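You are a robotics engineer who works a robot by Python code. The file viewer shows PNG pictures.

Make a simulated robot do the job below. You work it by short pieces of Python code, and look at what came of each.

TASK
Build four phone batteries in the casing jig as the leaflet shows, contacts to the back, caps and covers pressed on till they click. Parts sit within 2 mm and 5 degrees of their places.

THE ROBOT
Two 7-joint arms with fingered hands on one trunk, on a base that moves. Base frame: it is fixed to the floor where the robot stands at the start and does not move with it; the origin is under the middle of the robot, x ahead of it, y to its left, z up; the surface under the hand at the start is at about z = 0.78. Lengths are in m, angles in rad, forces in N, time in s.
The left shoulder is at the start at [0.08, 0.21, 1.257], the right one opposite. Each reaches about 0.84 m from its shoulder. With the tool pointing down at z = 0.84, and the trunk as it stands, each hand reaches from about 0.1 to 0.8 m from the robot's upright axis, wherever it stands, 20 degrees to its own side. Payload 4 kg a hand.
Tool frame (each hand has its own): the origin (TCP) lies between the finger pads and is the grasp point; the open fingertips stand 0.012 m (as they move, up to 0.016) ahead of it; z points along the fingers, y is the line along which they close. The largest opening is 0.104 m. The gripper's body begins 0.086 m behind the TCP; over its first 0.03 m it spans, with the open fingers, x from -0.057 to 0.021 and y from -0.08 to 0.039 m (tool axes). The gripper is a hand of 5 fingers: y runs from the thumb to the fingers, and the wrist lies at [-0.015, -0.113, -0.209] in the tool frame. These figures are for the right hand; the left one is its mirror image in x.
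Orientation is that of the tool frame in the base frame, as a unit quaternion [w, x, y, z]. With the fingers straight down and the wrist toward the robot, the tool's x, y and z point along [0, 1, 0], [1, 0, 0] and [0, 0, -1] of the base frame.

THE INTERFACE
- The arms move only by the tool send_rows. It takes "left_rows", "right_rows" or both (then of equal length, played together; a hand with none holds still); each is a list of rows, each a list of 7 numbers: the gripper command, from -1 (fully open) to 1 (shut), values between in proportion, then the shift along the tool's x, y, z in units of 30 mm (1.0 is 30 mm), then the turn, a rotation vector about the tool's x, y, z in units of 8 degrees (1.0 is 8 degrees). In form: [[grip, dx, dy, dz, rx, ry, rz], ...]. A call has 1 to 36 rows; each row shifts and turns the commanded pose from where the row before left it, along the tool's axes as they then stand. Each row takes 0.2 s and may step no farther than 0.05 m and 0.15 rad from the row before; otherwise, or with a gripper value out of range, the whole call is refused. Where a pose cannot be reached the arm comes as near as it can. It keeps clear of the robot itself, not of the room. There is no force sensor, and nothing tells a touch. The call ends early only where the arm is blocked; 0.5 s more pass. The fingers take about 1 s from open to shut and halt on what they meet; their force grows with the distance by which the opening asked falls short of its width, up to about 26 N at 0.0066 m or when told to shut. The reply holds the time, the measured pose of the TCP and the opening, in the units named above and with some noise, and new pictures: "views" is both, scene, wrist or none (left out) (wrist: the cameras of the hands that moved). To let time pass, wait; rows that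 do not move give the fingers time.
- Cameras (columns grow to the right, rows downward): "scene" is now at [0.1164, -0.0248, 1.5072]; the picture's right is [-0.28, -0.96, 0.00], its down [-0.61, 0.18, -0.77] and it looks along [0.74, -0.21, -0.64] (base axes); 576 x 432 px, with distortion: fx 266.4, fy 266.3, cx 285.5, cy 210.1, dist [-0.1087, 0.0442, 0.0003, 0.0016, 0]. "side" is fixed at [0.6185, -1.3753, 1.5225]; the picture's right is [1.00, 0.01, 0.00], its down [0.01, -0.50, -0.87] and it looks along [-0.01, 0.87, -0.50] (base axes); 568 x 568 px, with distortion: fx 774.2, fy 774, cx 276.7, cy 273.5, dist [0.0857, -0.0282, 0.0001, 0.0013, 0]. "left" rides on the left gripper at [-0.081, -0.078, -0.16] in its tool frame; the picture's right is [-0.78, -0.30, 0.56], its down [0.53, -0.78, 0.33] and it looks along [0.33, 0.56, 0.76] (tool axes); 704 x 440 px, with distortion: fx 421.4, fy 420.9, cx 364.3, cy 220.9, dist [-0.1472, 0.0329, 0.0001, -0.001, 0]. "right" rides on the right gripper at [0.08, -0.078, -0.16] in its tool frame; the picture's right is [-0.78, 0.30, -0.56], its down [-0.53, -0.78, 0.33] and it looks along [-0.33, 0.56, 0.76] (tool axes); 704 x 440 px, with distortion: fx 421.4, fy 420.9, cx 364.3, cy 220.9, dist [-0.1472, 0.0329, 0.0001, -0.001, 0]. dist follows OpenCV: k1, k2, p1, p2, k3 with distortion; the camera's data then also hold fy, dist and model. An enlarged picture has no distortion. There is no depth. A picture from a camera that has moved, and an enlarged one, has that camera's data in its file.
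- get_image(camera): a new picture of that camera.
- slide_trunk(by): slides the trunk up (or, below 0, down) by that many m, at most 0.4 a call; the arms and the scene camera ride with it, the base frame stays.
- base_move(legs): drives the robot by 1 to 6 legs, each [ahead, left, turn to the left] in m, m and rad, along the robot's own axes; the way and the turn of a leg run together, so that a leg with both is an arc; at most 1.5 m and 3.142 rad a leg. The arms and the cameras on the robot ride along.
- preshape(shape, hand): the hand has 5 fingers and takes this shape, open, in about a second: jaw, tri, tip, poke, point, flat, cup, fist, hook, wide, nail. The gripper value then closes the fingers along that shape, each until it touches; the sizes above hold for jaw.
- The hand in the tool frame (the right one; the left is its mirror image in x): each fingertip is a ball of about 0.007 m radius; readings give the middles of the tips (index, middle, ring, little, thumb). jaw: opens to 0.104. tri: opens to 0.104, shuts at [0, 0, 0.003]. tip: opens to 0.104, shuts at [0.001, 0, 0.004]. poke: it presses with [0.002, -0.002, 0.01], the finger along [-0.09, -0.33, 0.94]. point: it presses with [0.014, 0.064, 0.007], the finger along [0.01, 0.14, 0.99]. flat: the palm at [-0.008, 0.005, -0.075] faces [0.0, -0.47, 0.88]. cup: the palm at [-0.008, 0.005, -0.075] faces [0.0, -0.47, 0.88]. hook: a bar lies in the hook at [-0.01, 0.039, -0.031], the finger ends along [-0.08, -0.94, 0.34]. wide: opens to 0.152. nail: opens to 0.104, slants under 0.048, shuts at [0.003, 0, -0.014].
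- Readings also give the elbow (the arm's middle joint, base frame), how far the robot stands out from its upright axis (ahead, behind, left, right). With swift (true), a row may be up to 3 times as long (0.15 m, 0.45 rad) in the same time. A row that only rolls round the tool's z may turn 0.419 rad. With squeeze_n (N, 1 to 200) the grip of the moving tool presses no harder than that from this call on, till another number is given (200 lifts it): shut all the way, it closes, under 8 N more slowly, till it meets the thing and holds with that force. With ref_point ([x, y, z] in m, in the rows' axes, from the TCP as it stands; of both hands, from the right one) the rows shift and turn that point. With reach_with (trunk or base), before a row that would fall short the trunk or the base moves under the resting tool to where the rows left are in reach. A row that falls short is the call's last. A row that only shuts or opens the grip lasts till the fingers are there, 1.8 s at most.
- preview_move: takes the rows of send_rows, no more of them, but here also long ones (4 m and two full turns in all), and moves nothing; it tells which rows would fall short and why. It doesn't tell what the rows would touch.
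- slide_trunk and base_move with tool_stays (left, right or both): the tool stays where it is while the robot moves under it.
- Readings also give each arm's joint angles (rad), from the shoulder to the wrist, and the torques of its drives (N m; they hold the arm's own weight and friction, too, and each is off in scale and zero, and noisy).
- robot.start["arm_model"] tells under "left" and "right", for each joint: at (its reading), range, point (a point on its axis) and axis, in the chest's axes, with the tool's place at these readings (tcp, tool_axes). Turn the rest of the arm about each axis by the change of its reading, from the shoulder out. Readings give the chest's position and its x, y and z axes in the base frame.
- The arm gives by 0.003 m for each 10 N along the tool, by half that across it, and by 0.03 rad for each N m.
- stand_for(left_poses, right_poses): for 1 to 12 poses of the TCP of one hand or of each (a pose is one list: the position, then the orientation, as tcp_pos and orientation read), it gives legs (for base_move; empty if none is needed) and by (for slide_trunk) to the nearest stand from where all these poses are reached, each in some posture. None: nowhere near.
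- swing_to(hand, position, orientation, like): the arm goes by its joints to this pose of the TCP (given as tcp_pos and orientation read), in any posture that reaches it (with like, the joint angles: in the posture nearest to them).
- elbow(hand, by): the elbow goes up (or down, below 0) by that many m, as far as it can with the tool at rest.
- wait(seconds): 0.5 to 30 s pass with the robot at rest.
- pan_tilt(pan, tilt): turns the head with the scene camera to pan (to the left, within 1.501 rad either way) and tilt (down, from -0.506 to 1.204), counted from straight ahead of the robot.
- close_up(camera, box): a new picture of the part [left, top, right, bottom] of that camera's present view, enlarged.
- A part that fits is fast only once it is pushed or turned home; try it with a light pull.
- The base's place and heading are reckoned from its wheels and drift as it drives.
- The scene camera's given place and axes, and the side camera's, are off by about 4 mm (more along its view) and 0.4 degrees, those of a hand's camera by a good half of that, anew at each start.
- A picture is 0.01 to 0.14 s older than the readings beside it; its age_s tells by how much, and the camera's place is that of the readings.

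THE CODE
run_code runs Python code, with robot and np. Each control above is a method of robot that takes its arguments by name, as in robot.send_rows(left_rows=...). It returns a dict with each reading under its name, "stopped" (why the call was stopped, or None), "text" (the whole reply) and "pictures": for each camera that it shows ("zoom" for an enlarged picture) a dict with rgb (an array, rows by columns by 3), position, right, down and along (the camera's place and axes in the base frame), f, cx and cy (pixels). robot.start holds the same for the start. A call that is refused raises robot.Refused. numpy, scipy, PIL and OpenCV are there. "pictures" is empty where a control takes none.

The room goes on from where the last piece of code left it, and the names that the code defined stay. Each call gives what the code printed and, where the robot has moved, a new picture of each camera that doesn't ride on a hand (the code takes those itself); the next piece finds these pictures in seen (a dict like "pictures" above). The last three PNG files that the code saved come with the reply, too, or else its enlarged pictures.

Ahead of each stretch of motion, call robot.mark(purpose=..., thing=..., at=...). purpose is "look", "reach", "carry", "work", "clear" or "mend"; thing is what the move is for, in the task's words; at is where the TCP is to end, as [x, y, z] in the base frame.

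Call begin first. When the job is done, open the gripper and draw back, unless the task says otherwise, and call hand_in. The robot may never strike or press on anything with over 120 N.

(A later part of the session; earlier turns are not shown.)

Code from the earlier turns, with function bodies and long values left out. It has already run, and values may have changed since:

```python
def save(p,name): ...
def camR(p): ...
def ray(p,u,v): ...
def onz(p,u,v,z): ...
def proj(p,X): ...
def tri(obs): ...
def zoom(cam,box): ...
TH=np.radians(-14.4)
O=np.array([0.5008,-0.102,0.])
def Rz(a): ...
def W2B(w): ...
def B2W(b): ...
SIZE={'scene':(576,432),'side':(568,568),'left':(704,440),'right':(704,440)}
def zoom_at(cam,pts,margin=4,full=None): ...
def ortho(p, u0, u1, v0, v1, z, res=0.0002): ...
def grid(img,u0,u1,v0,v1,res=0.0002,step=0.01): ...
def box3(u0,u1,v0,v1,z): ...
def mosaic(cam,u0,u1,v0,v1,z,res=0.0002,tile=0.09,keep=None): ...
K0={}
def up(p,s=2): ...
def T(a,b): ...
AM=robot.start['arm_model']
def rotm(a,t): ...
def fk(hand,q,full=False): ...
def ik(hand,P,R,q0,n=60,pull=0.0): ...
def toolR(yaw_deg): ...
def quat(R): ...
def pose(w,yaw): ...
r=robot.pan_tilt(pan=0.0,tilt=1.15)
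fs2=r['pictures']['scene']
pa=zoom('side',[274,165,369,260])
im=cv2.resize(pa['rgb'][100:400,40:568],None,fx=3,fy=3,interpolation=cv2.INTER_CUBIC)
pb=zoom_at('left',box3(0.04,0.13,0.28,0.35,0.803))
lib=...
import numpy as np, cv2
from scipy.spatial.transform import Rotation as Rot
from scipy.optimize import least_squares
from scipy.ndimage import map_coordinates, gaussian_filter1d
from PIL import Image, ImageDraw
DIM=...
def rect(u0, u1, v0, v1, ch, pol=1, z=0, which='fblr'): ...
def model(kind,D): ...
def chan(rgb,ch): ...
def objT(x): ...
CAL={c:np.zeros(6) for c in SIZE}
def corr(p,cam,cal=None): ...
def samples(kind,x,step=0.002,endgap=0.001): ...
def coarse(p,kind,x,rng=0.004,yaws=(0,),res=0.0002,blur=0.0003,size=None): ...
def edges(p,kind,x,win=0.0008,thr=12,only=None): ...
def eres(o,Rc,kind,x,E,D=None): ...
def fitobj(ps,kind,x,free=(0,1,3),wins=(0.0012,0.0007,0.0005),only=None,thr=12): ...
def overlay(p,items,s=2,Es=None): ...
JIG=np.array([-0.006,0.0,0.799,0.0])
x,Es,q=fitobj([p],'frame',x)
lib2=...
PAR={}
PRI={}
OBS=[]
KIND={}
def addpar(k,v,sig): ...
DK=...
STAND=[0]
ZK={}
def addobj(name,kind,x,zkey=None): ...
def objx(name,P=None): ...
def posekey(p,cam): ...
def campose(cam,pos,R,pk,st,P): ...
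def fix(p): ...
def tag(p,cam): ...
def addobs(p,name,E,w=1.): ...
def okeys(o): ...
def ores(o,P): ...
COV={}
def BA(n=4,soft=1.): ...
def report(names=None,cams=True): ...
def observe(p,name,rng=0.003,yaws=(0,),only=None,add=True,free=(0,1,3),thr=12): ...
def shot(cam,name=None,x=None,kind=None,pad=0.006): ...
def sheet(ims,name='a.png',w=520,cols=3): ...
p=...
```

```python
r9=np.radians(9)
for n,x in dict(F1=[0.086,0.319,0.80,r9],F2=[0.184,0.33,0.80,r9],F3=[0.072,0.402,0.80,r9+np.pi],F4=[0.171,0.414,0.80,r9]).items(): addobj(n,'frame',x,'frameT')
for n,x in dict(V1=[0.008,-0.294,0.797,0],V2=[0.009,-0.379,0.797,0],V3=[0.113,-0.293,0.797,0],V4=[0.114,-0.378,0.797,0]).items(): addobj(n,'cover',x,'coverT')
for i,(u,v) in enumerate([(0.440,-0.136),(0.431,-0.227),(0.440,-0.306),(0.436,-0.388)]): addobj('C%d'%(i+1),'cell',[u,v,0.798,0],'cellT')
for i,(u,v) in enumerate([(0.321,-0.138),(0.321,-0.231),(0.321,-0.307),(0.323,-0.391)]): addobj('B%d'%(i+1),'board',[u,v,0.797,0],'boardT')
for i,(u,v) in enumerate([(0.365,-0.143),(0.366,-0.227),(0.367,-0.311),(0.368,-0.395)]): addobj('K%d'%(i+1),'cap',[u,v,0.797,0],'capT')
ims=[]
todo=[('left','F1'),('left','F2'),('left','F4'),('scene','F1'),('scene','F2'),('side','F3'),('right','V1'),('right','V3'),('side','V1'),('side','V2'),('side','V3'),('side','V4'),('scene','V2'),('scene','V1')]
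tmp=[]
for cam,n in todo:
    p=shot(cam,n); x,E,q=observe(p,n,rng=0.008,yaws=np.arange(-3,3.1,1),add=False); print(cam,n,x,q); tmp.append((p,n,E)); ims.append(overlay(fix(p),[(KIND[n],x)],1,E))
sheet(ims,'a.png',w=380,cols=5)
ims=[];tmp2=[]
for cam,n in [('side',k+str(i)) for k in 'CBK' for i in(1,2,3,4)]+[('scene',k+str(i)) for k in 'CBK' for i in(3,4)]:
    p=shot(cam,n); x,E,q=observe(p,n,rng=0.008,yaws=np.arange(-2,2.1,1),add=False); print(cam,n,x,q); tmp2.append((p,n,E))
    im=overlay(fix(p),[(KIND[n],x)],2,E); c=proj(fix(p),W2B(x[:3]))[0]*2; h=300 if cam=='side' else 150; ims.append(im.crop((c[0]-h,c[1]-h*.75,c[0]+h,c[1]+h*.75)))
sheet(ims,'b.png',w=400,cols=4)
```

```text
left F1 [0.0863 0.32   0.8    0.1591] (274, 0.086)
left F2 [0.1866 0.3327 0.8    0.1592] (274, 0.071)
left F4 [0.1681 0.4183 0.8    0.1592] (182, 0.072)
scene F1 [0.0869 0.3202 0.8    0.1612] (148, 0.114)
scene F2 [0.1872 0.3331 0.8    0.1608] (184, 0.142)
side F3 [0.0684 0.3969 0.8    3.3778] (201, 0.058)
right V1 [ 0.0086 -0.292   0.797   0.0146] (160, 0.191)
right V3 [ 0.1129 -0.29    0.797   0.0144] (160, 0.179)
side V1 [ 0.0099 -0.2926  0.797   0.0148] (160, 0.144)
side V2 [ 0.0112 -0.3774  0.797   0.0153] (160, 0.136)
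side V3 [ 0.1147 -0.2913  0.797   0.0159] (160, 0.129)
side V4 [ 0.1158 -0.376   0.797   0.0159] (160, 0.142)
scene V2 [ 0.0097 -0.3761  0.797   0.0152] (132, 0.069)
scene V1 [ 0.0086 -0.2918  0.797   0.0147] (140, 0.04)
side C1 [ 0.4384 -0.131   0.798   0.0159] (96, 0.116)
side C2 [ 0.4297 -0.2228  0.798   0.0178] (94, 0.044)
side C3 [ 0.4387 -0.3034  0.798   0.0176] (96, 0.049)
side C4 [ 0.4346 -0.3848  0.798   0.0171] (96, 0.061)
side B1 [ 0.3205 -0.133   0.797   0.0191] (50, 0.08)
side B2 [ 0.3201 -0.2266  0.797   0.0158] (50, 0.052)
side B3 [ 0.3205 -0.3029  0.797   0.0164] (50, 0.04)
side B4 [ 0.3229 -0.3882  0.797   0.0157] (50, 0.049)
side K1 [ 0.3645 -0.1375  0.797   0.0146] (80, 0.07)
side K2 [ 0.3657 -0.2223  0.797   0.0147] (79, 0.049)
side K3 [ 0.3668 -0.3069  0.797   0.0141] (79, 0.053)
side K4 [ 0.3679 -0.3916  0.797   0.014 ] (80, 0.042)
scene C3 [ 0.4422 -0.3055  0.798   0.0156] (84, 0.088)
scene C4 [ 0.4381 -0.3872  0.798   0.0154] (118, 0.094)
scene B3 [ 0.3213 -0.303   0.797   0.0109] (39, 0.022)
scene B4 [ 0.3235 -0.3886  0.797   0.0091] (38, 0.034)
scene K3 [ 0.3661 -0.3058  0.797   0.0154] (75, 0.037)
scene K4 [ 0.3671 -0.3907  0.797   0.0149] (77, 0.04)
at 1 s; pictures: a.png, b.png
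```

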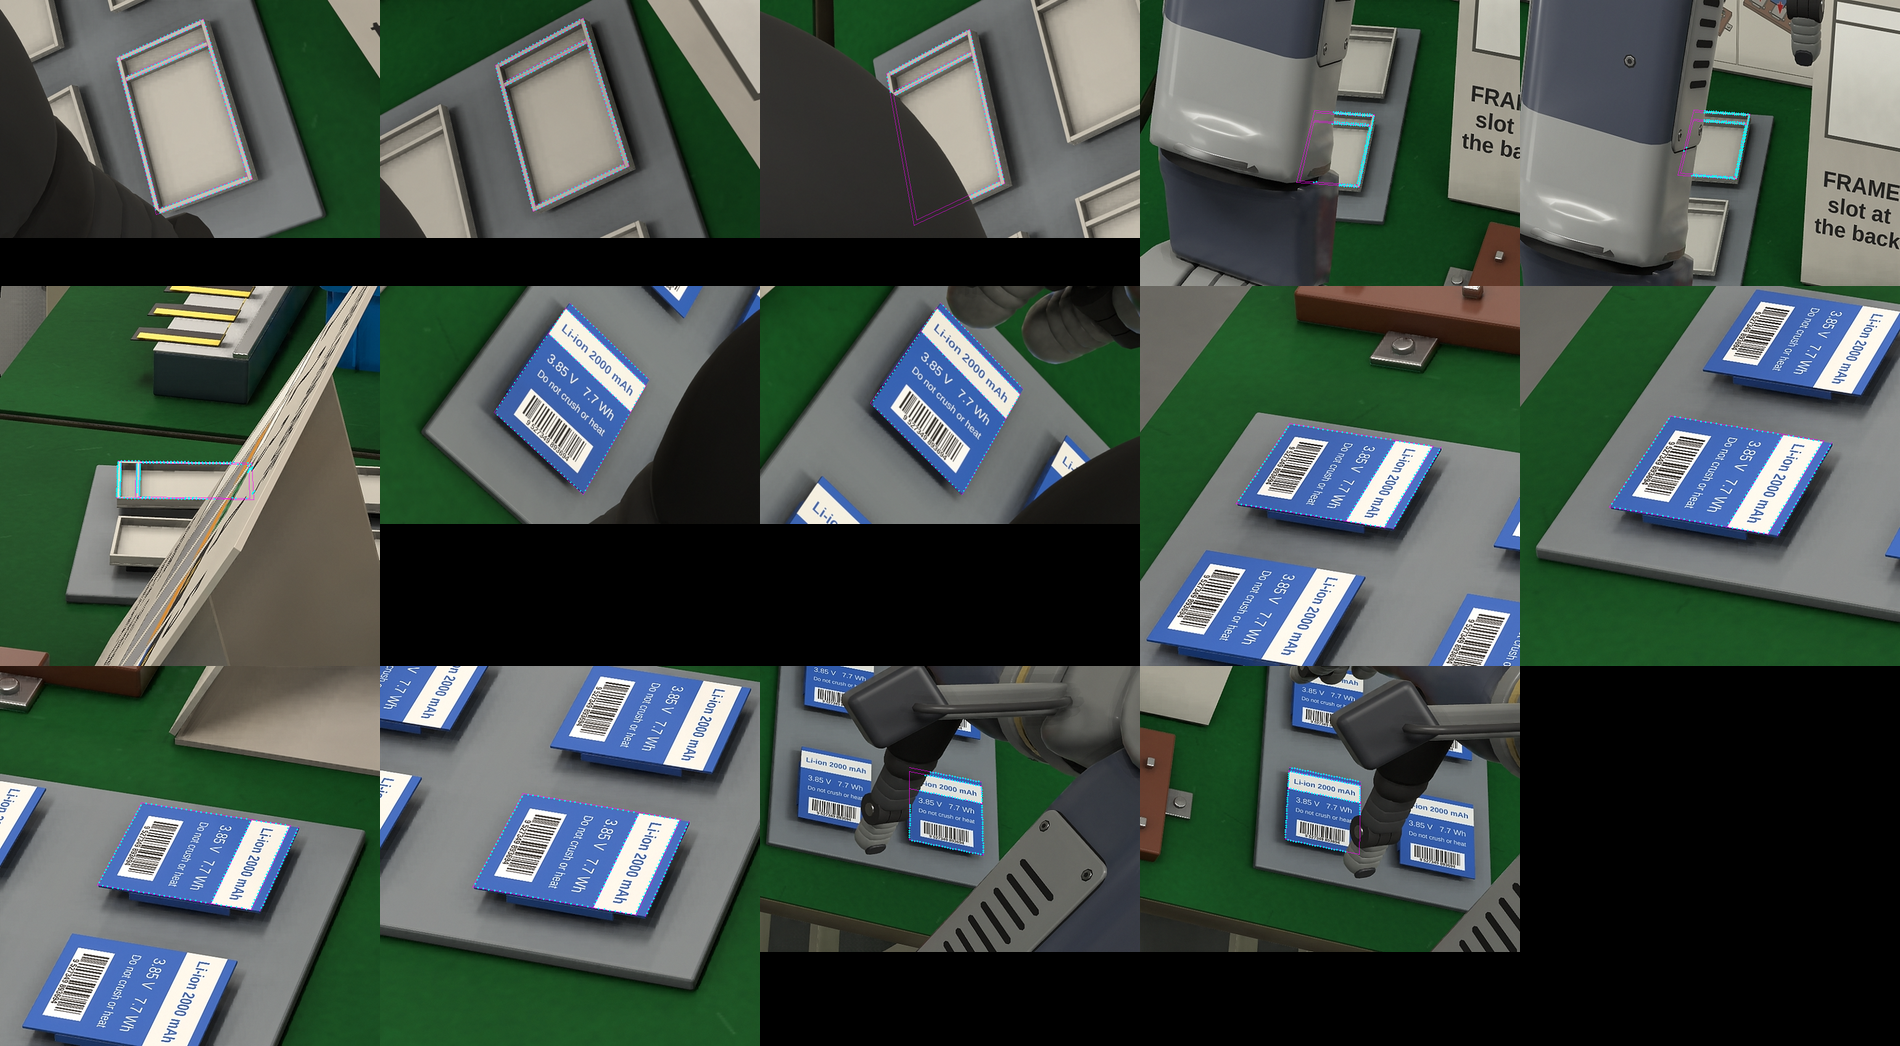

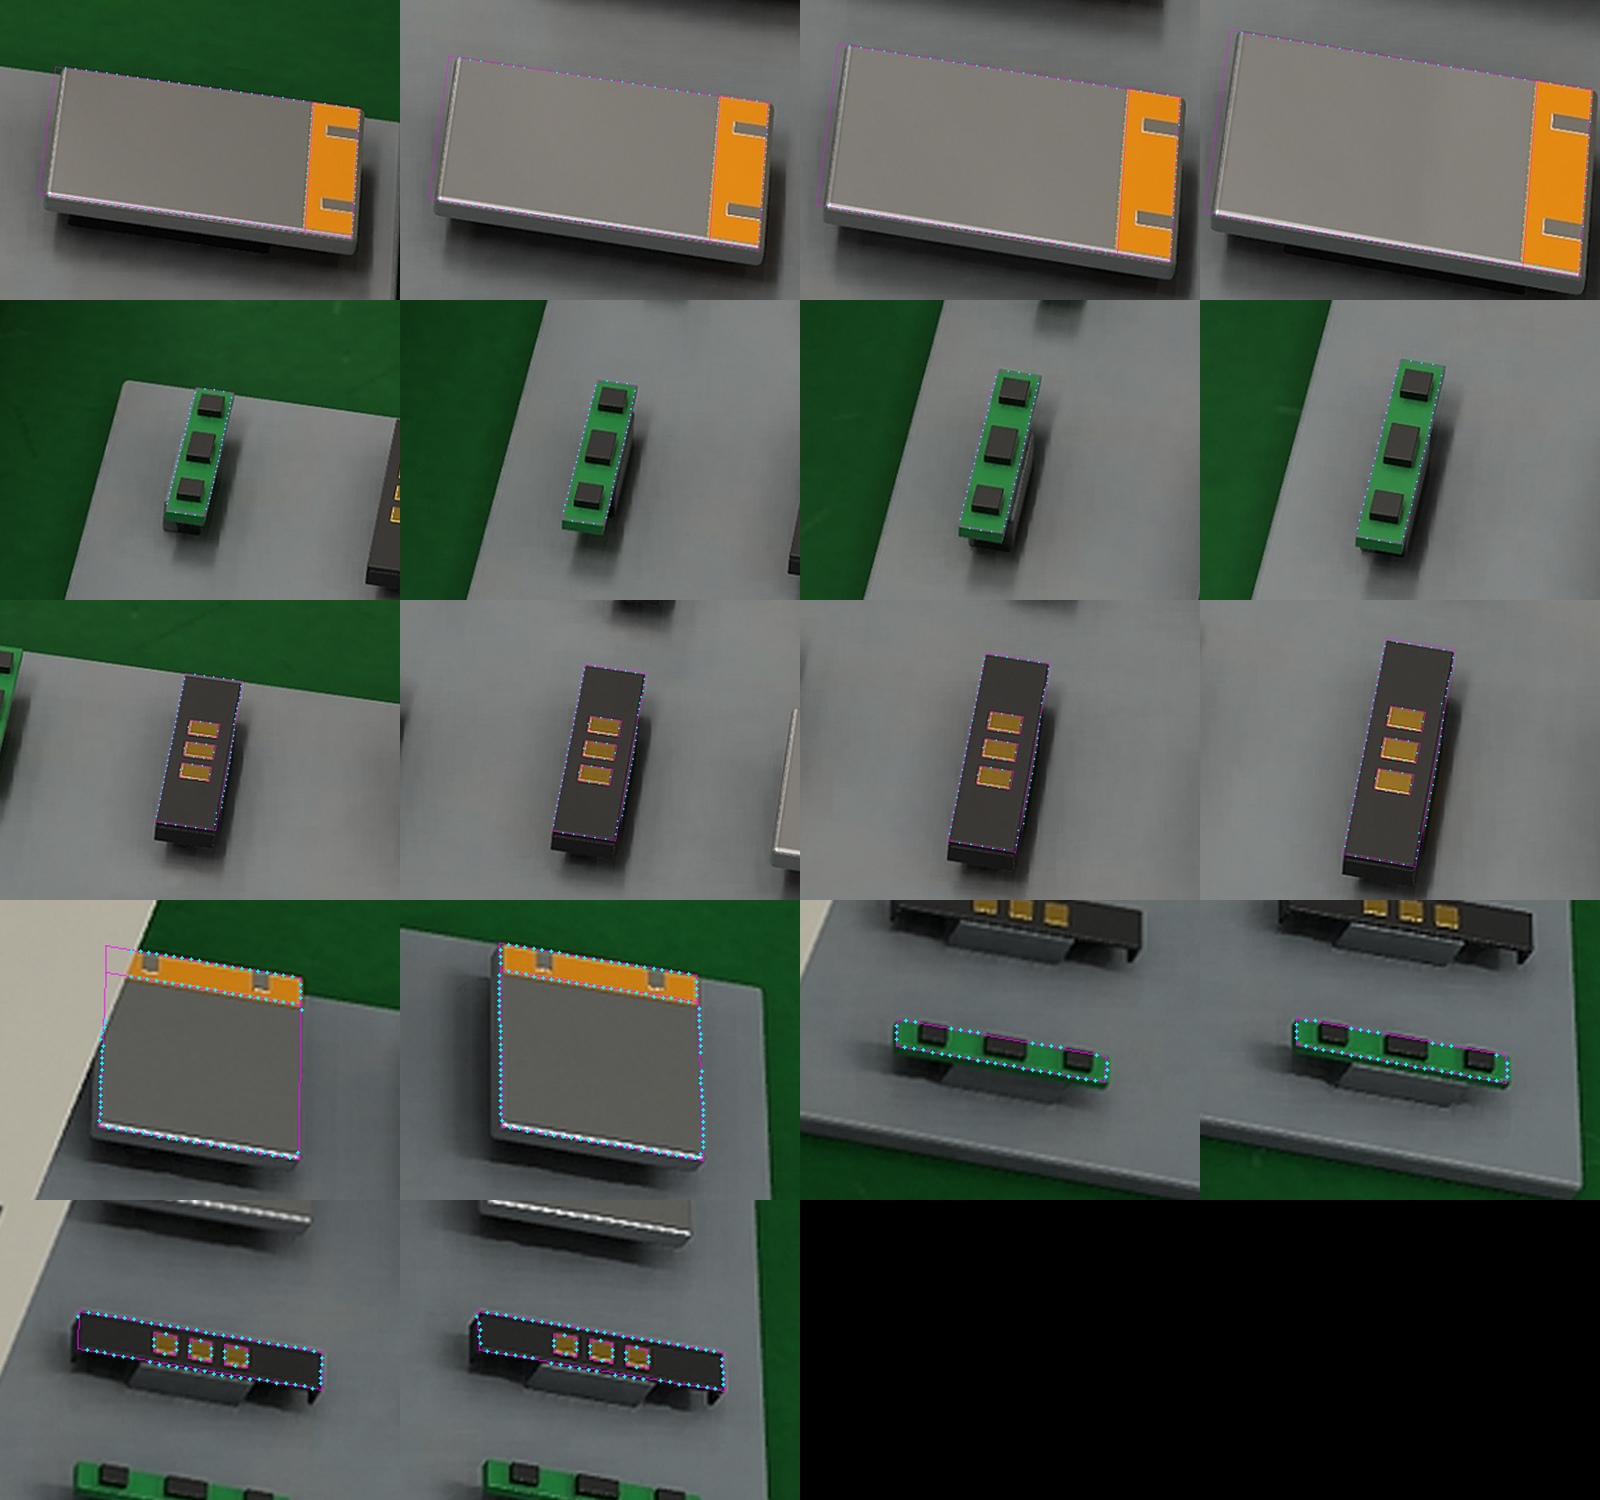

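```python
DIM['cL']=PAR[('D','cL')]=0.0595
for p,n,E in tmp+tmp2:
    if n=='F3': continue
    if n[0]=='C': x,E,q=observe(p,n,rng=0.008,yaws=np.arange(-2,2.1,1),add=False)
    addobs(p,n,E,w=0.5 if n[0] in 'CB' else 1)
BA(10,soft=60); report()
def chestT(ub,vb,hd,z=1.2565): return Rz(TH+np.radians(hd)),W2B([ub,vb,z])
def trace(hand,stand,way,q0,n=12):
    Rc,tc=chestT(*stand); q=np.array(q0)
    for (w0,y0,t0),(w1,y1,t1) in zip(way[:-1],way[1:]):
        worst=(0,9)
        for s in np.linspace(0,1,n)[1:]:
            w=np.array(w0)*(1-s)+np.array(w1)*s; R=toolR(y0*(1-s)+y1*s)@Rot.from_rotvec([0,np.radians(t0*(1-s)+t1*s),0]).as_matrix()
            q,e,m=ik(hand,Rc.T@(W2B(w)-tc),Rc.T@R,q,n=25,pull=0.05); worst=(max(worst[0],e),min(worst[1],m))
        pts=fk(hand,q,True)[2]@Rc.T+tc
        print(w1,y1,t1,'err %.4f marg %.2f'%worst,np.round(q,2),'elb',np.round(B2W(pts[3]),2),'wr',np.round(B2W(pts[5]),2))
way=[((0.295,0.085,1.096),0,0),((0.07,0.40,0.88),99,0),((0.07,0.40,0.80),99,0),((0.05,0.38,0.87),90,0),((-0.005,0.128,0.85),-90,0),((-0.005,0.128,0.8),-90,0),((0.17,0.418,0.8),-81,0),((-0.005,-0.128,0.8),-90,0)]
trace('left',(-0.30,0.03,0),way,AM['left']['at'])
```

```text
scene [-0.2  0.9  1.2 -6.5  0.1 -0.7] +- [1.9 1.7 1.7 1.8 1.9 1.7]
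side [-1.6 -0.4 -2.9  1.9 -0.6 -3.5] +- [2.6 2.  2.6 0.9 1.6 1.3]
left [-0.3 -0.4  0.   0.3 -1.7 -1.1] +- [1.7 1.7 1.8 2.6 2.4 2.3]
right [-0.4 -0.7  2.5  1.7  2.9  0.3] +- [1.5 1.6 1.7 2.3 2.  1.9]
{'pitch': 85.0, 'su': np.float64(41.97), 'sl': np.float64(31.2), 'st': np.float64(5.08), 'pv': np.float64(29.53), 'pu': np.float64(26.6), 'pl': np.float64(7.2), 'pw': np.float64(5.13), 'fL': np.float64(76.97), 'fW': np.float64(51.87), 'fw': np.float64(1.87), 'fs': np.float64(11.03), 'fH': 6.5, 'cL': np.float64(59.46), 'cW': np.float64(45.99), 'co': np.float64(9.46), 'bL': np.float64(7.98), 'bW': np.float64(46.61), 'kL': np.float64(12.17), 'kW': np.float64(54.76), 'gp': np.float64(7.99), 'gw': np.float64(5.12), 'gl': np.float64(5.99), 'go': np.float64(-0.28), 'vL': np.float64(64.42), 'vW': np.float64(54.71), 'vb0': np.float64(12.87), 'vb1': np.float64(28.48)}
stand [0. 0. 0.]
jig [ -5.    0.5 802. ] 0.02 +- [1.6 1.6 1.6] [('si', 243, 0.06), ('si', 139, 0.11), ('sc', 125, 0.04), ('sc', 184, 0.07), ('sc', 186, 0.03), ('sc', 127, 0.05)]
F1 [ 86.4 319.7 800.8] 9.2 +- [2.1 1.9 2.3] [('le', 274, 0.02), ('sc', 148, 0.04)]
F2 [186.6 332.5 800.8] 9.19 +- [2.4 2.  2.3] [('le', 274, 0.02), ('sc', 184, 0.05)]
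F3 [ 72.  402.  800.8] 189.0 +- [50.  50.   2.3] []
F4 [168.  418.  800.8] 9.2 +- [2.4 2.2 2.3] [('le', 182, 0.02)]
V1 [   9.9 -292.1  796.1] 0.86 +- [1.5 1.6 1.6] [('ri', 160, 0.05), ('si', 160, 0.05), ('sc', 140, 0.08)]
V2 [  11.1 -377.   796.1] 0.85 +- [1.5 1.7 1.6] [('si', 160, 0.02), ('sc', 132, 0.07)]
V3 [ 114.8 -290.4  796.1] 0.85 +- [1.6 1.7 1.6] [('ri', 160, 0.04), ('si', 160, 0.02)]
V4 [ 116.  -375.4  796.1] 0.89 +- [1.6 1.7 1.6] [('si', 160, 0.02)]
C1 [ 440.  -132.9  799.8] 0.84 +- [1.8 2.1 1.8] [('si', 118, 0.04)]
C2 [ 431.3 -224.7  799.8] 0.92 +- [1.8 2.  1.8] [('si', 118, 0.03)]
C3 [ 440.3 -305.3  799.8] 0.96 +- [1.8 2.  1.8] [('si', 118, 0.04), ('sc', 82, 0.51)]
C4 [ 436.2 -386.7  799.8] 0.92 +- [1.8 2.  1.8] [('si', 118, 0.05), ('sc', 118, 0.54)]
B1 [ 321.1 -133.4  797.5] 1.1 +- [1.7 1.9 1.7] [('si', 50, 0.07)]
B2 [ 320.8 -227.1  797.5] 0.91 +- [1.7 1.9 1.7] [('si', 50, 0.05)]
B3 [ 321.2 -303.2  797.5] 0.93 +- [1.7 1.9 1.7] [('si', 50, 0.03), ('sc', 39, 0.08)]
B4 [ 323.5 -388.6  797.5] 0.89 +- [1.7 1.9 1.7] [('si', 50, 0.03), ('sc', 38, 0.05)]
K1 [ 365.2 -135.9  796.3] 0.87 +- [1.8 1.9 1.7] [('si', 80, 0.05)]
K2 [ 366.4 -221.   796.3] 0.88 +- [1.8 1.9 1.7] [('si', 79, 0.05)]
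K3 [ 367.4 -305.9  796.3] 0.86 +- [1.8 1.9 1.7] [('si', 79, 0.06), ('sc', 75, 0.1)]
K4 [ 368.5 -390.8  796.3] 0.85 +- [1.8 1.9 1.7] [('si', 80, 0.04), ('sc', 77, 0.14)]
(0.07, 0.4, 0.88) 99 0 err 0.0000 marg 0.14 [-0.51  0.21  0.76  1.79 -0.82 -1.79  1.24] elb [-0.19  0.2   0.96] wr [0.07 0.29 1.09]
(0.07, 0.4, 0.8) 99 0 err 0.0000 marg 0.24 [-0.78  0.14  1.04  1.6  -0.76 -1.59  1.42] elb [-0.21  0.21  0.96] wr [0.07 0.29 1.01]
(0.05, 0.38, 0.87) 90 0 err 0.0000 marg 0.23 [-0.89  0.03  1.01  1.91 -0.68 -1.78  1.26] elb [-0.24  0.23  0.96] wr [0.04 0.27 1.08]
(-0.005, 0.128, 0.85) -90 0 err 0.0000 marg 0.26 [-1.61 -0.56  1.17  1.94  1.07 -1.34 -1.04] elb [-0.23  0.41  1.01] wr [0.01 0.24 1.06]
(-0.005, 0.128, 0.8) -90 0 err 0.0000 marg 0.33 [-1.19 -0.31  0.94  1.81  0.87 -1.44 -1.31] elb [-0.28  0.33  0.97] wr [0.01 0.24 1.01]
(0.17, 0.418, 0.8) -81 0 err 0.1409 marg 0.01 [-1.86 -1.02  1.63  0.78  1.79 -1.36 -1.84] elb [-0.17  0.49  1.1 ] wr [0.1  0.6  1.01]
(-0.005, -0.128, 0.8) -90 0 err 0.1125 marg 0.01 [-1.5   0.32  0.87  1.44  0.29 -1.27 -1.  ] elb [-0.23  0.16  0.97] wr [ 0.01 -0.01  1.01]
at 1 s; pictures: none, as the robot has not moved
```

```python
lib3=r'''
LAST=dict(r); GRIP={'left':-1.,'right':-1.}; CMD={}
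def q2R(q): return Rot.from_quat([q[1],q[2],q[3],q[0]]).as_matrix()
def standT():
    s=[PAR[('S',STAND[0],i)] for i in range(3)]; Q=Rz(s[2]); return Q,O+[s[0],s[1],0]-Q@O
def tcp(hand,r=None):
    r=r or LAST; Q,t=standT(); return Q@np.array(r[hand+'_tcp_pos'])+t,Q@q2R(r[hand+'_orientation'])
def reck(w):
    Q,t=standT(); return [round(float(a),4) for a in Q.T@(W2B(w)-t)]
def R5(yaw,tilt=0.): return toolR(yaw)@Rot.from_rotvec([0,np.radians(tilt),0]).as_matrix()
def to5(P,R):
    y=Rz(TH).T@R[:,1]; yaw=np.degrees(np.arctan2(y[1],y[0])); M=toolR(yaw).T@R
    return np.r_[B2W(P),yaw,np.degrees(np.arctan2(M[0,2],M[2,2]))]
def where(hand): 
    P,R=tcp(hand); w=to5(P,R); return np.r_[w[:3]*1000,w[3:],np.degrees(Rot.from_matrix(R5(*w[3:]).T@R).as_rotvec()[0])].round(2)
def gval(op): return float(np.clip(1-op/0.052,-1,1))
def plan(hand,way,grip=None,vmax=0.042,wmax=7.5,rad=0.04,start=None,acc=0.45,slow=None):
    P0,R0=start or tcp(hand); w0=to5(P0,R0); way=[np.r_[w,np.zeros(5-len(w))] for w in way]
    pts=[w0]+way; D=[w0]; sc=np.array([1,1,1,vmax/wmax,vmax/wmax])
    for i in range(1,len(pts)-1):
        a,b,c=pts[i-1:i+2]; la=np.linalg.norm((b-a)*sc); lc=np.linalg.norm((c-b)*sc)
        s=b+(a-b)*min(rad/max(la,1e-9),.5); e=b+(c-b)*min(rad/max(lc,1e-9),.5)
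        D+=list(np.linspace(D[-1],s,60)[1:]); D+=[(1-t)**2*s+2*t*(1-t)*b+t*t*e for t in np.linspace(0,1,30)[1:]]
    D+=list(np.linspace(D[-1],pts[-1],60)[1:]); D=np.array(D); d=np.diff(D,axis=0)
    ds=np.maximum(np.linalg.norm(d[:,:3],axis=1)/vmax,np.linalg.norm(d[:,3:],axis=1)/wmax)+1e-9; S=np.r_[0,np.cumsum(ds)]
    m=(S[1:]+S[:-1])/2; v=np.minimum(1,np.minimum(np.sqrt(2*acc*m),np.sqrt(2*(slow or acc)*(S[-1]-m)))); T=np.r_[0,np.cumsum(ds/np.maximum(v,0.02))]
    n=max(1,int(np.ceil(T[-1]))); ts=np.linspace(0,T[-1],n+1)[1:]
    Ws=np.stack([np.interp(ts,T,D[:,k]) for k in range(5)],1)
    e0=Rot.from_matrix(R5(*w0[3:]).T@R0).as_rotvec(); rows=[]; P,R=P0,R0
    g0=GRIP[hand]; g1=g0 if grip is None else grip
    for i,w in enumerate(Ws):
        Pn=W2B(w[:3]); Rn=R5(*w[3:])@Rot.from_rotvec(e0*(1-(i+1)/n)).as_matrix()
        g=g1 if not callable(g1) else g1((i+1)/n)
        rows.append([g]+list(R.T@(Pn-P)/0.03)+list(Rot.from_matrix(R.T@Rn).as_rotvec()/np.radians(8))); P,R=Pn,Rn
    return [[float(a) for a in r_] for r_ in rows]
def send(hand,rows,quiet=False,**kw):
    global LAST
    for i in range(0,len(rows),36):
        LAST=robot.send_rows(**{hand+'_rows':rows[i:i+36]},**kw); GRIP[hand]=rows[i:i+36][-1][0]
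        if LAST['stopped']: print('STOPPED',LAST['stopped']); print(LAST['text']); raise RuntimeError('stopped')
    if not quiet: print(hand,len(rows),'rows t=%.1f'%LAST['time'],where(hand),'open',LAST[hand+'_gripper_width'],'elb',B2W(LAST[hand+'_elbow']).round(2),'q',np.round(LAST[hand+'_joint angles'],2),'chest z',LAST['chest position'][2])
    return LAST
def go(hand,way,purpose=None,thing=None,sq=None,**kw):
    rows=plan(hand,way,**kw)
    if purpose: robot.mark(purpose=purpose,thing=thing,at=reck(way[-1][:3]))
    return send(hand,rows,**({'squeeze_n':sq} if sq else {}))
def prev(hand,way,**kw):
    rows=plan(hand,way,**kw); print(len(rows),robot.preview_move(**{hand+'_rows':rows[:36]})['text'])
'''
r=robot.start; r=dict(r)
open('lib3.py','w').write(lib3); exec(lib3)
robot.mark(purpose='reach',thing='frame',at=[0.37,0.37,0.90])
LAST=robot.preshape(shape='tri',hand='left'); print(LAST['left_fingertips'],LAST['left_gripper_width'])
w=B2W([0.37,0.37,0.90]); prev('left',[(*w,99+14.4)],grip=gval(0.068))
```

```text
[[-0.0081, 0.0582, 0.0031], [0.0087, 0.0596, 0.0048], [0.0254, -0.0068, -0.0516], [0.0366, -0.0086, -0.0569], [0.0004, -0.0594, 0.0013]] 0.102
15 every row is in reach
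left fingertips at the last pose, as now bent (base frame): [[0.368, 0.429, 0.898], [0.35, 0.428, 0.897], [0.344, 0.36, 0.954], [0.333, 0.356, 0.958], [0.378, 0.312, 0.899]]
at 2 s; pictures: scene, side
```

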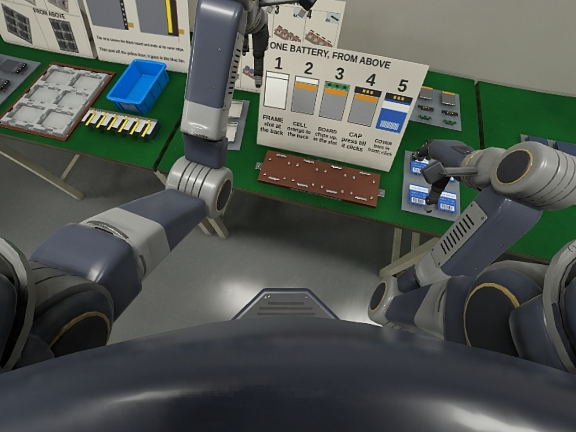

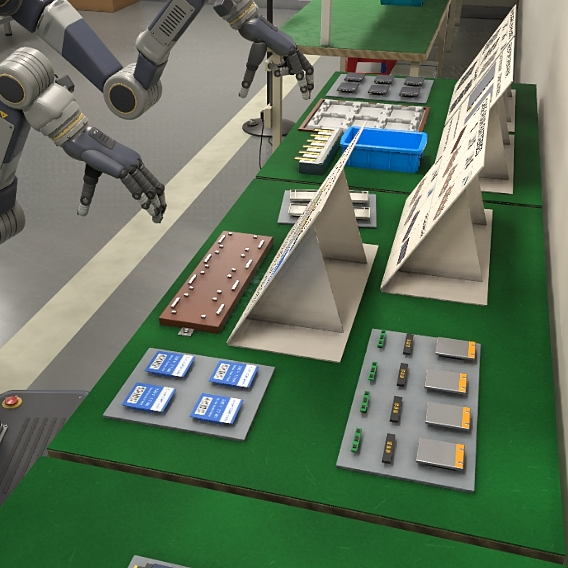

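```python
robot.mark(purpose='reach',thing='frame',at=[0.37,0.37,0.90])
go('left',[(*w,99+14.4)],grip=gval(0.068)); print(LAST['left_fingertips'],LAST['stands out'])
ims=[]
for n in ['F1','F2','F3','F4']:
    p=shot('scene',n); x,E,q=observe(p,n,rng=0.008,yaws=np.arange(-3,3.1,1),add=False); print(n,x,q); ims.append(overlay(fix(p),[(KIND[n],x)],1,E)); K0['t'+n]=(p,E)
ims.append(robot.get_image(camera='left')['pictures']['left']['rgb'])
sheet(ims,'a.png',w=520)
```

```text
left 15 rows t=6.2 [-246.98  423.9   899.4   113.58    0.02    0.23] open 0.0679 elb [-0.45  0.2   0.96] q [ 0.    0.18  0.18  1.86 -0.73 -1.92  1.26] chest z 1.2561
[[-0.0082, 0.0406, 0.0045], [0.0091, 0.0412, 0.0035], [0.0251, -0.0076, -0.0563], [0.0357, -0.0075, -0.0628], [-0.0002, -0.0423, 0.0026]] [0.437, 0.27, 0.439, 0.34]
F1 [0.0875 0.3197 0.8008 0.1605] (274, 0.032)
F2 [0.1879 0.3326 0.8008 0.1606] (274, 0.032)
F3 [0.0699 0.3962 0.8008 3.3787] (274, 0.047)
F4 [0.1694 0.4182 0.8008 0.1608] (274, 0.03)
at 6 s; pictures: scene, side, a.png
```

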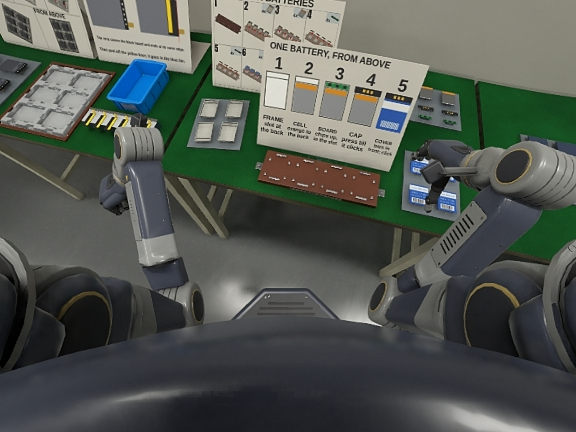

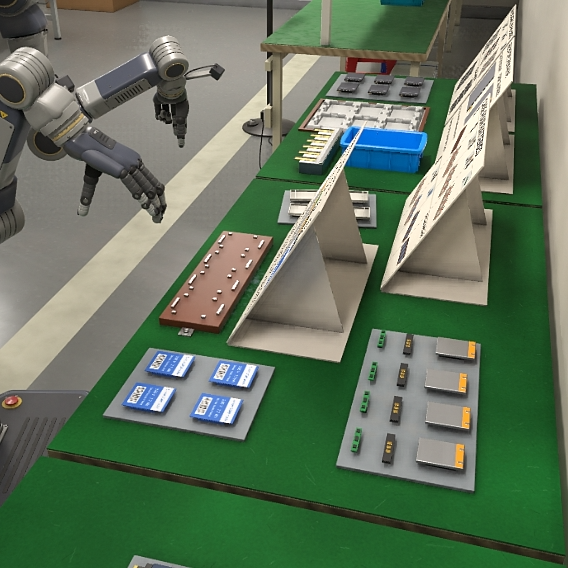

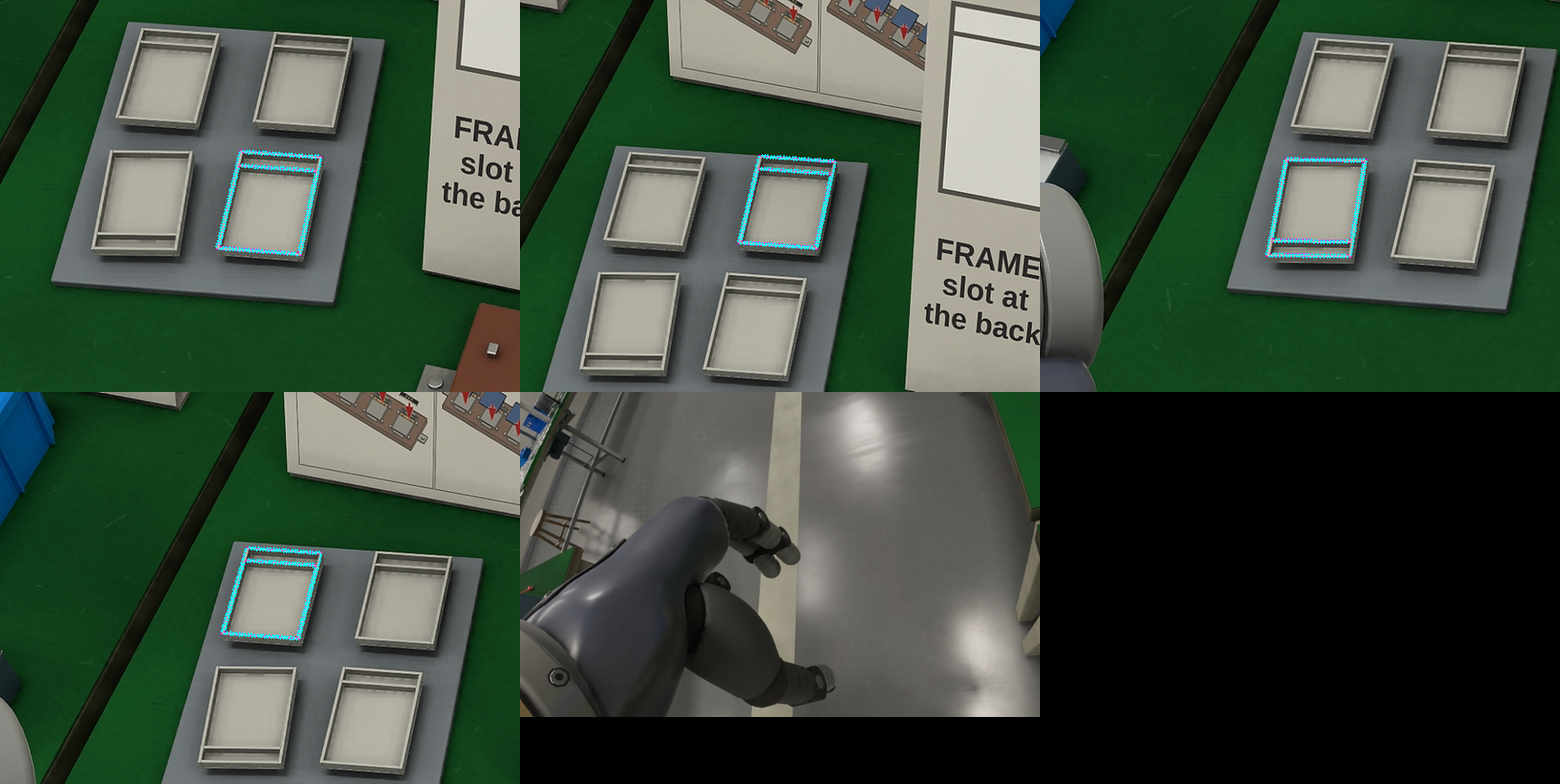

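```python
for n in ['F1','F2','F3','F4']: addobs(K0['t'+n][0],n,K0['t'+n][1])
BA(8,soft=30); report(['F1','F2','F3','F4','jig'],cams=False)
p=zoom('scene',[205,0,355,100]); Image.fromarray(up(p)).save('a.png')
p=zoom('side',[385,150,490,300]); Image.fromarray(np.rot90(up(p),-1)).save('b.png')
print(robot.preview_move(left_rows=[[GRIP['left'],0,0,0,0,0,0]]))
```

```text
F1 [ 86.7 319.8 800.6] 9.2 +- [2.1 1.9 2.2] [('le', 274, 0.02), ('sc', 148, 0.05), ('sc', 274, 0.04)]
F2 [186.9 332.7 800.6] 9.19 +- [2.3 1.9 2.2] [('le', 274, 0.02), ('sc', 184, 0.05), ('sc', 274, 0.04)]
F3 [ 69.1 396.3 800.6] 193.58 +- [2.2 2.  2.2] [('sc', 274, 0.04)]
F4 [168.3 418.2 800.6] 9.19 +- [2.3 2.1 2.2] [('le', 182, 0.02), ('sc', 274, 0.04)]
jig [ -4.8   0.7 801.8] 0.02 +- [1.6 1.6 1.6] [('si', 243, 0.06), ('si', 139, 0.11), ('sc', 125, 0.04), ('sc', 184, 0.07), ('sc', 186, 0.03), ('sc', 127, 0.05)]
{'stopped': None, 'text': 'every row is in reach\nleft fingertips at the last pose, as now bent (base frame): [[0.371, 0.413, 0.897], [0.353, 0.41, 0.897], [0.345, 0.36, 0.957], [0.334, 0.357, 0.963], [0.375, 0.329, 0.898]]', 'every row is in reach': '', 'left fingertips at the last pose, as now bent (base frame)': [[0.371, 0.413, 0.897], [0.353, 0.41, 0.897], [0.345, 0.36, 0.957], [0.334, 0.357, 0.963], [0.375, 0.329, 0.898]], 'pictures': {}}
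at 6 s; pictures: scene, side, a.png, b.png
```

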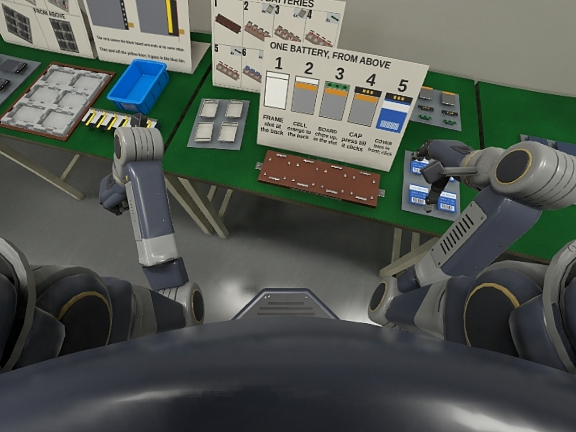

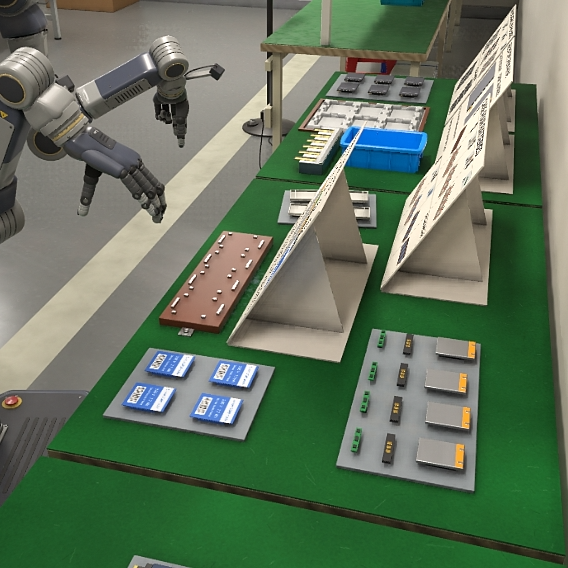

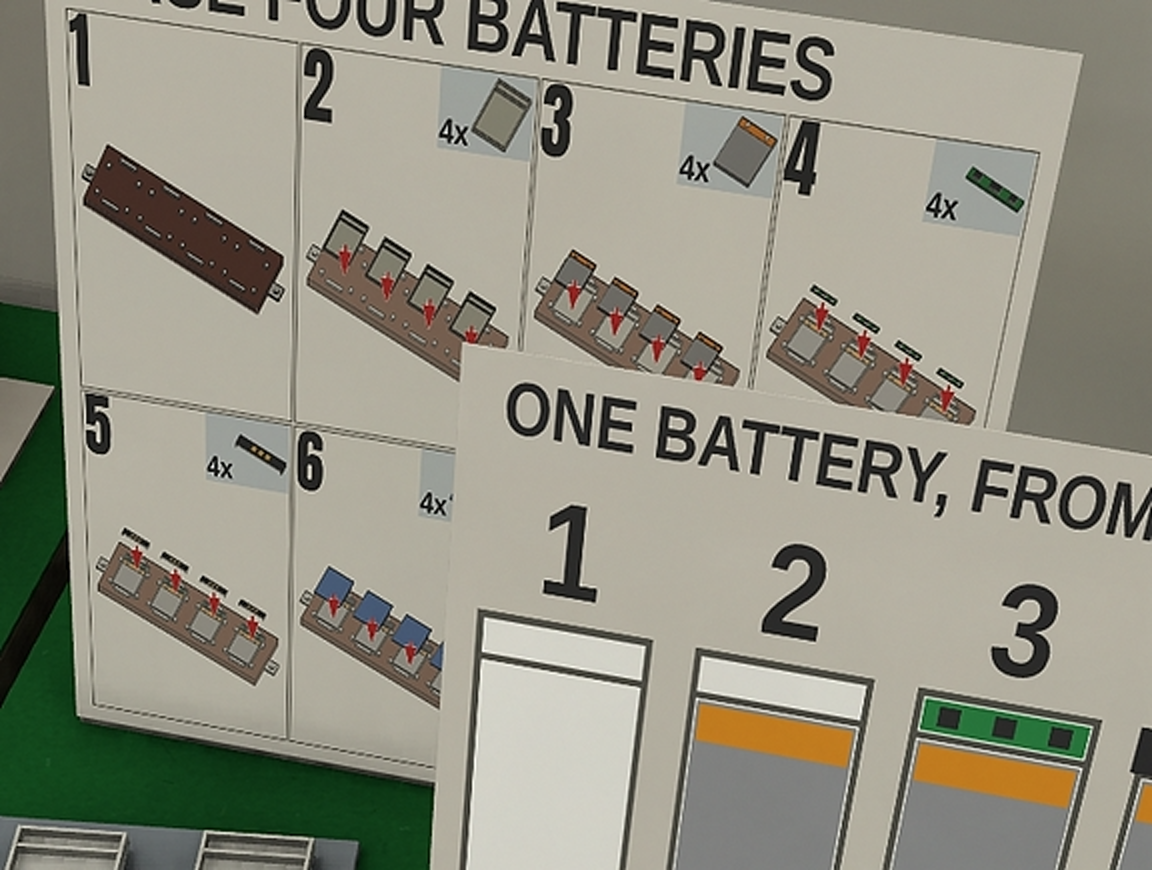

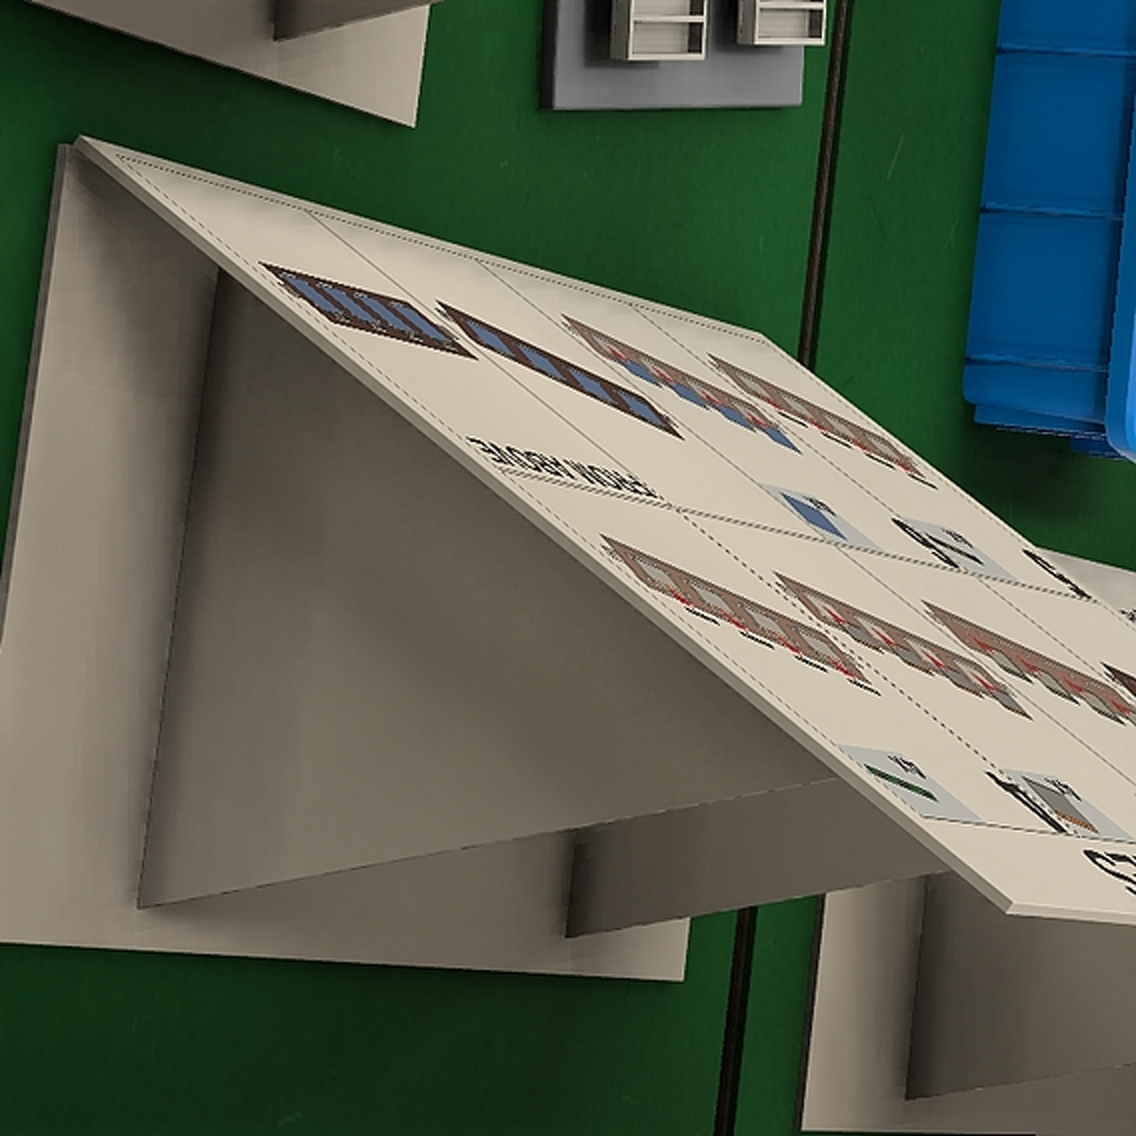

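```python
def leg_to(ub,vb,hd):
    x,y,h=LAST['robot x, y, heading']; Q,t=standT(); tgt=Q.T@(W2B([ub,vb,0])-t); th=TH+np.radians(hd)-PAR[('S',STAND[0],2)]-h
    d=(Rz(h).T@(tgt-[x,y,0]))[:2]; M=np.array([[np.sin(th),-(1-np.cos(th))],[1-np.cos(th),np.sin(th)]])/th
    return [float(a) for a in np.r_[np.linalg.solve(M,d),th]]
def newstand():
    old=STAND[0]; STAND[0]+=1
    for i in range(3): addpar(('S',STAND[0],i),PAR[('S',old,i)],0.02)
leg=leg_to(-0.30,0.03,0); print(leg)
robot.mark(purpose='reach',thing='frame',at=reck([0.069,0.397,0.90]))
LAST=robot.base_move(legs=[leg]); print(LAST['text']); newstand(); print(where('left'),where('right'))
save(robot.get_image(camera='left')['pictures']['left'],'a.png')
```

```text
[0.21370699709538335, 0.025835000003501668, -0.2533274122875927]
time: 8.5
left_tcp_pos: [0.666, 0.2635, 0.9006]
left_orientation: [0.001, 0.047, 0.999, 0.0]
left_gripper_width: 0.0679
left_shape: tri
left_fingertips: [[-0.0082, 0.0406, 0.0045], [0.0091, 0.0412, 0.0035], [0.0251, -0.0076, -0.0563], [0.0357, -0.0075, -0.0628], [-0.0002, -0.0423, 0.0026]]
left_joint angles: [0.0, 0.182, 0.175, 1.857, -0.726, -1.92, 1.258]
left_joint torques: [-0.46, 6.58, -0.27, 6.3, -0.75, 0.23, 0.09]
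left_elbow: [0.3793, 0.1704, 0.9564]
right_tcp_pos: [0.4965, -0.3613, 1.009]
right_orientation: [0.0, 0.79, 0.613, 0.0]
right_gripper_width: 0.1036
right_shape: jaw
right_fingertips: [[0.0069, 0.0578, 0.0024], [-0.011, 0.0592, 0.0042], [-0.0284, 0.0591, 0.0005], [-0.0431, 0.0572, -0.0192], [0.0004, -0.0593, 0.002]]
right_joint angles: [0.147, 0.194, 0.333, 2.368, 0.244, -1.96, -0.33]
right_joint torques: [0.26, 4.44, 0.17, 3.75, 0.36, 0.81, 0.01]
right_elbow: [0.2807, -0.2334, 0.9595]
trunk travel left (down, up): [-0.632, 0.208]
robot x, y, heading: [0.2171, -0.004, -0.251]
stands out: [0.437, 0.27, 0.439, 0.34]
chest position: [0.219, -0.0025, 1.256]
chest axes: [[0.9679, -0.2512, -0.0016], [0.2512, 0.9679, -0.0001], [0.0016, -0.0004, 1.0]]
head pan, tilt: [0.0, 1.148]
[ 69.11 395.1  900.6   99.01  -0.11  -0.01] [  60.32 -252.22 1009.      0.02    0.      0.  ]
at 9 s; pictures: scene, side, a.png
```

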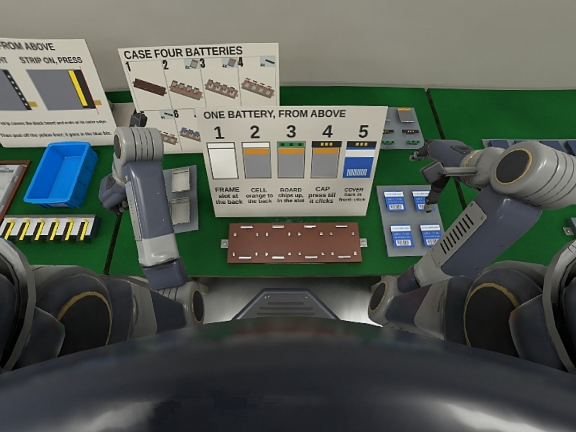

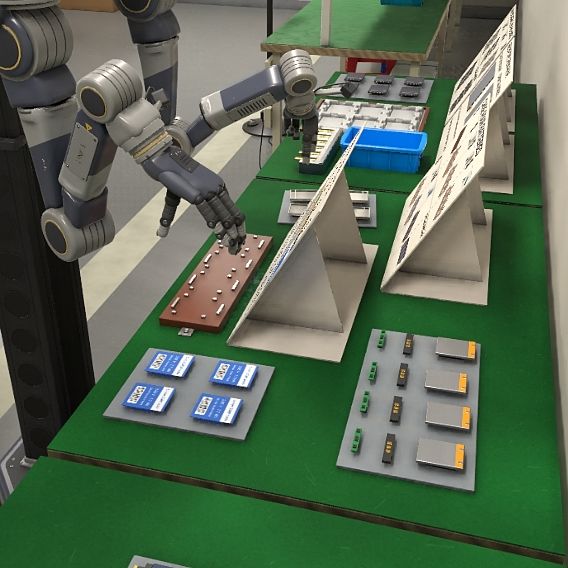

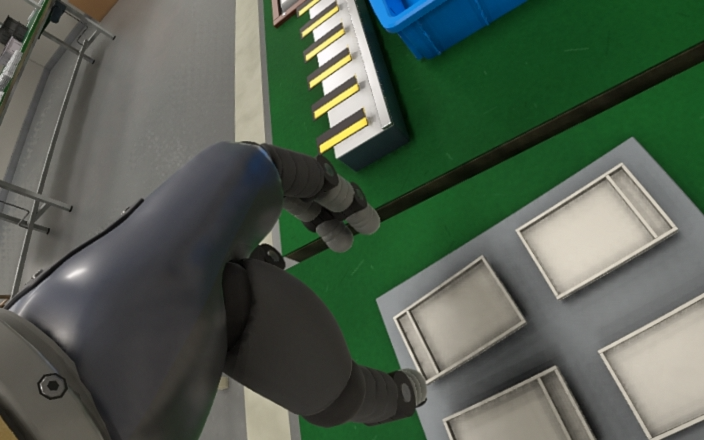

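```python
def jigshot(cam,i):
    full=tag(robot.get_image(camera=cam)['pictures'][cam],cam); v=(1.5-i)*0.085
    return tag(zoom_at(cam,box3(-0.055,0.045,v-0.04,v+0.04,0.802),full=fix(full)),cam)
ims=[]
for cam,n in [('left','F1'),('left','F2'),('left','F3'),('left','F4'),('scene','F1'),('scene','F2'),('scene','V1'),('scene','V3'),('scene','K4'),('right','V3'),('right','V4')]:
    try:
        p=shot(cam,n,pad=0.012); x,E,q=observe(p,n,rng=0.010,yaws=np.arange(-1,1.1,.5)); print(cam,n,(x-objx(n))*1000,q); ims.append(overlay(fix(p),[(KIND[n],x)],1,E))
    except Exception as e: print(cam,n,e)
for i in range(4):
    p=jigshot('scene',i); x,E,q=observe(p,'jig',rng=0.01,yaws=(-.5,0,.5)); print((x-objx('jig'))*1000,q)
ims.append(overlay(fix(p),[('jig',x)],1,E))
sheet(ims,'a.png',w=400,cols=4)
```

```text
left F1 [2.1753 3.9444 0.     6.6032] (170, 0.033)
left F2 [2.2949 4.5234 0.     6.8898] (135, 0.034)
left F3 [1.749  4.3224 0.     6.7728] (271, 0.093)
left F4 [2.0858 4.7548 0.     5.7086] (274, 0.115)
scene F1 [0.3233 2.6554 0.     4.7232] (248, 0.035)
scene F2 [0.3469 3.399  0.     4.9171] (274, 0.037)
scene V1 [3.0407 2.3512 0.     3.6972] (158, 0.041)
scene V3 [3.4701 2.4993 0.     3.5499] (158, 0.041)
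scene K4 [3.8757 3.4258 0.     3.846 ] (73, 0.055)
right V3 [3.4349 3.0745 0.     3.2233] (158, 0.062)
right V4 [3.7626 2.9154 0.     2.3193] (145, 0.043)
[1.8237 2.5133 0.     4.5299] (128, 0.094)
[1.7166 2.5089 0.     4.6367] (192, 0.134)
[1.8062 2.5673 0.     4.3361] (192, 0.076)
[1.692  2.4347 0.     5.167 ] (128, 0.097)
at 9 s; pictures: a.png
```

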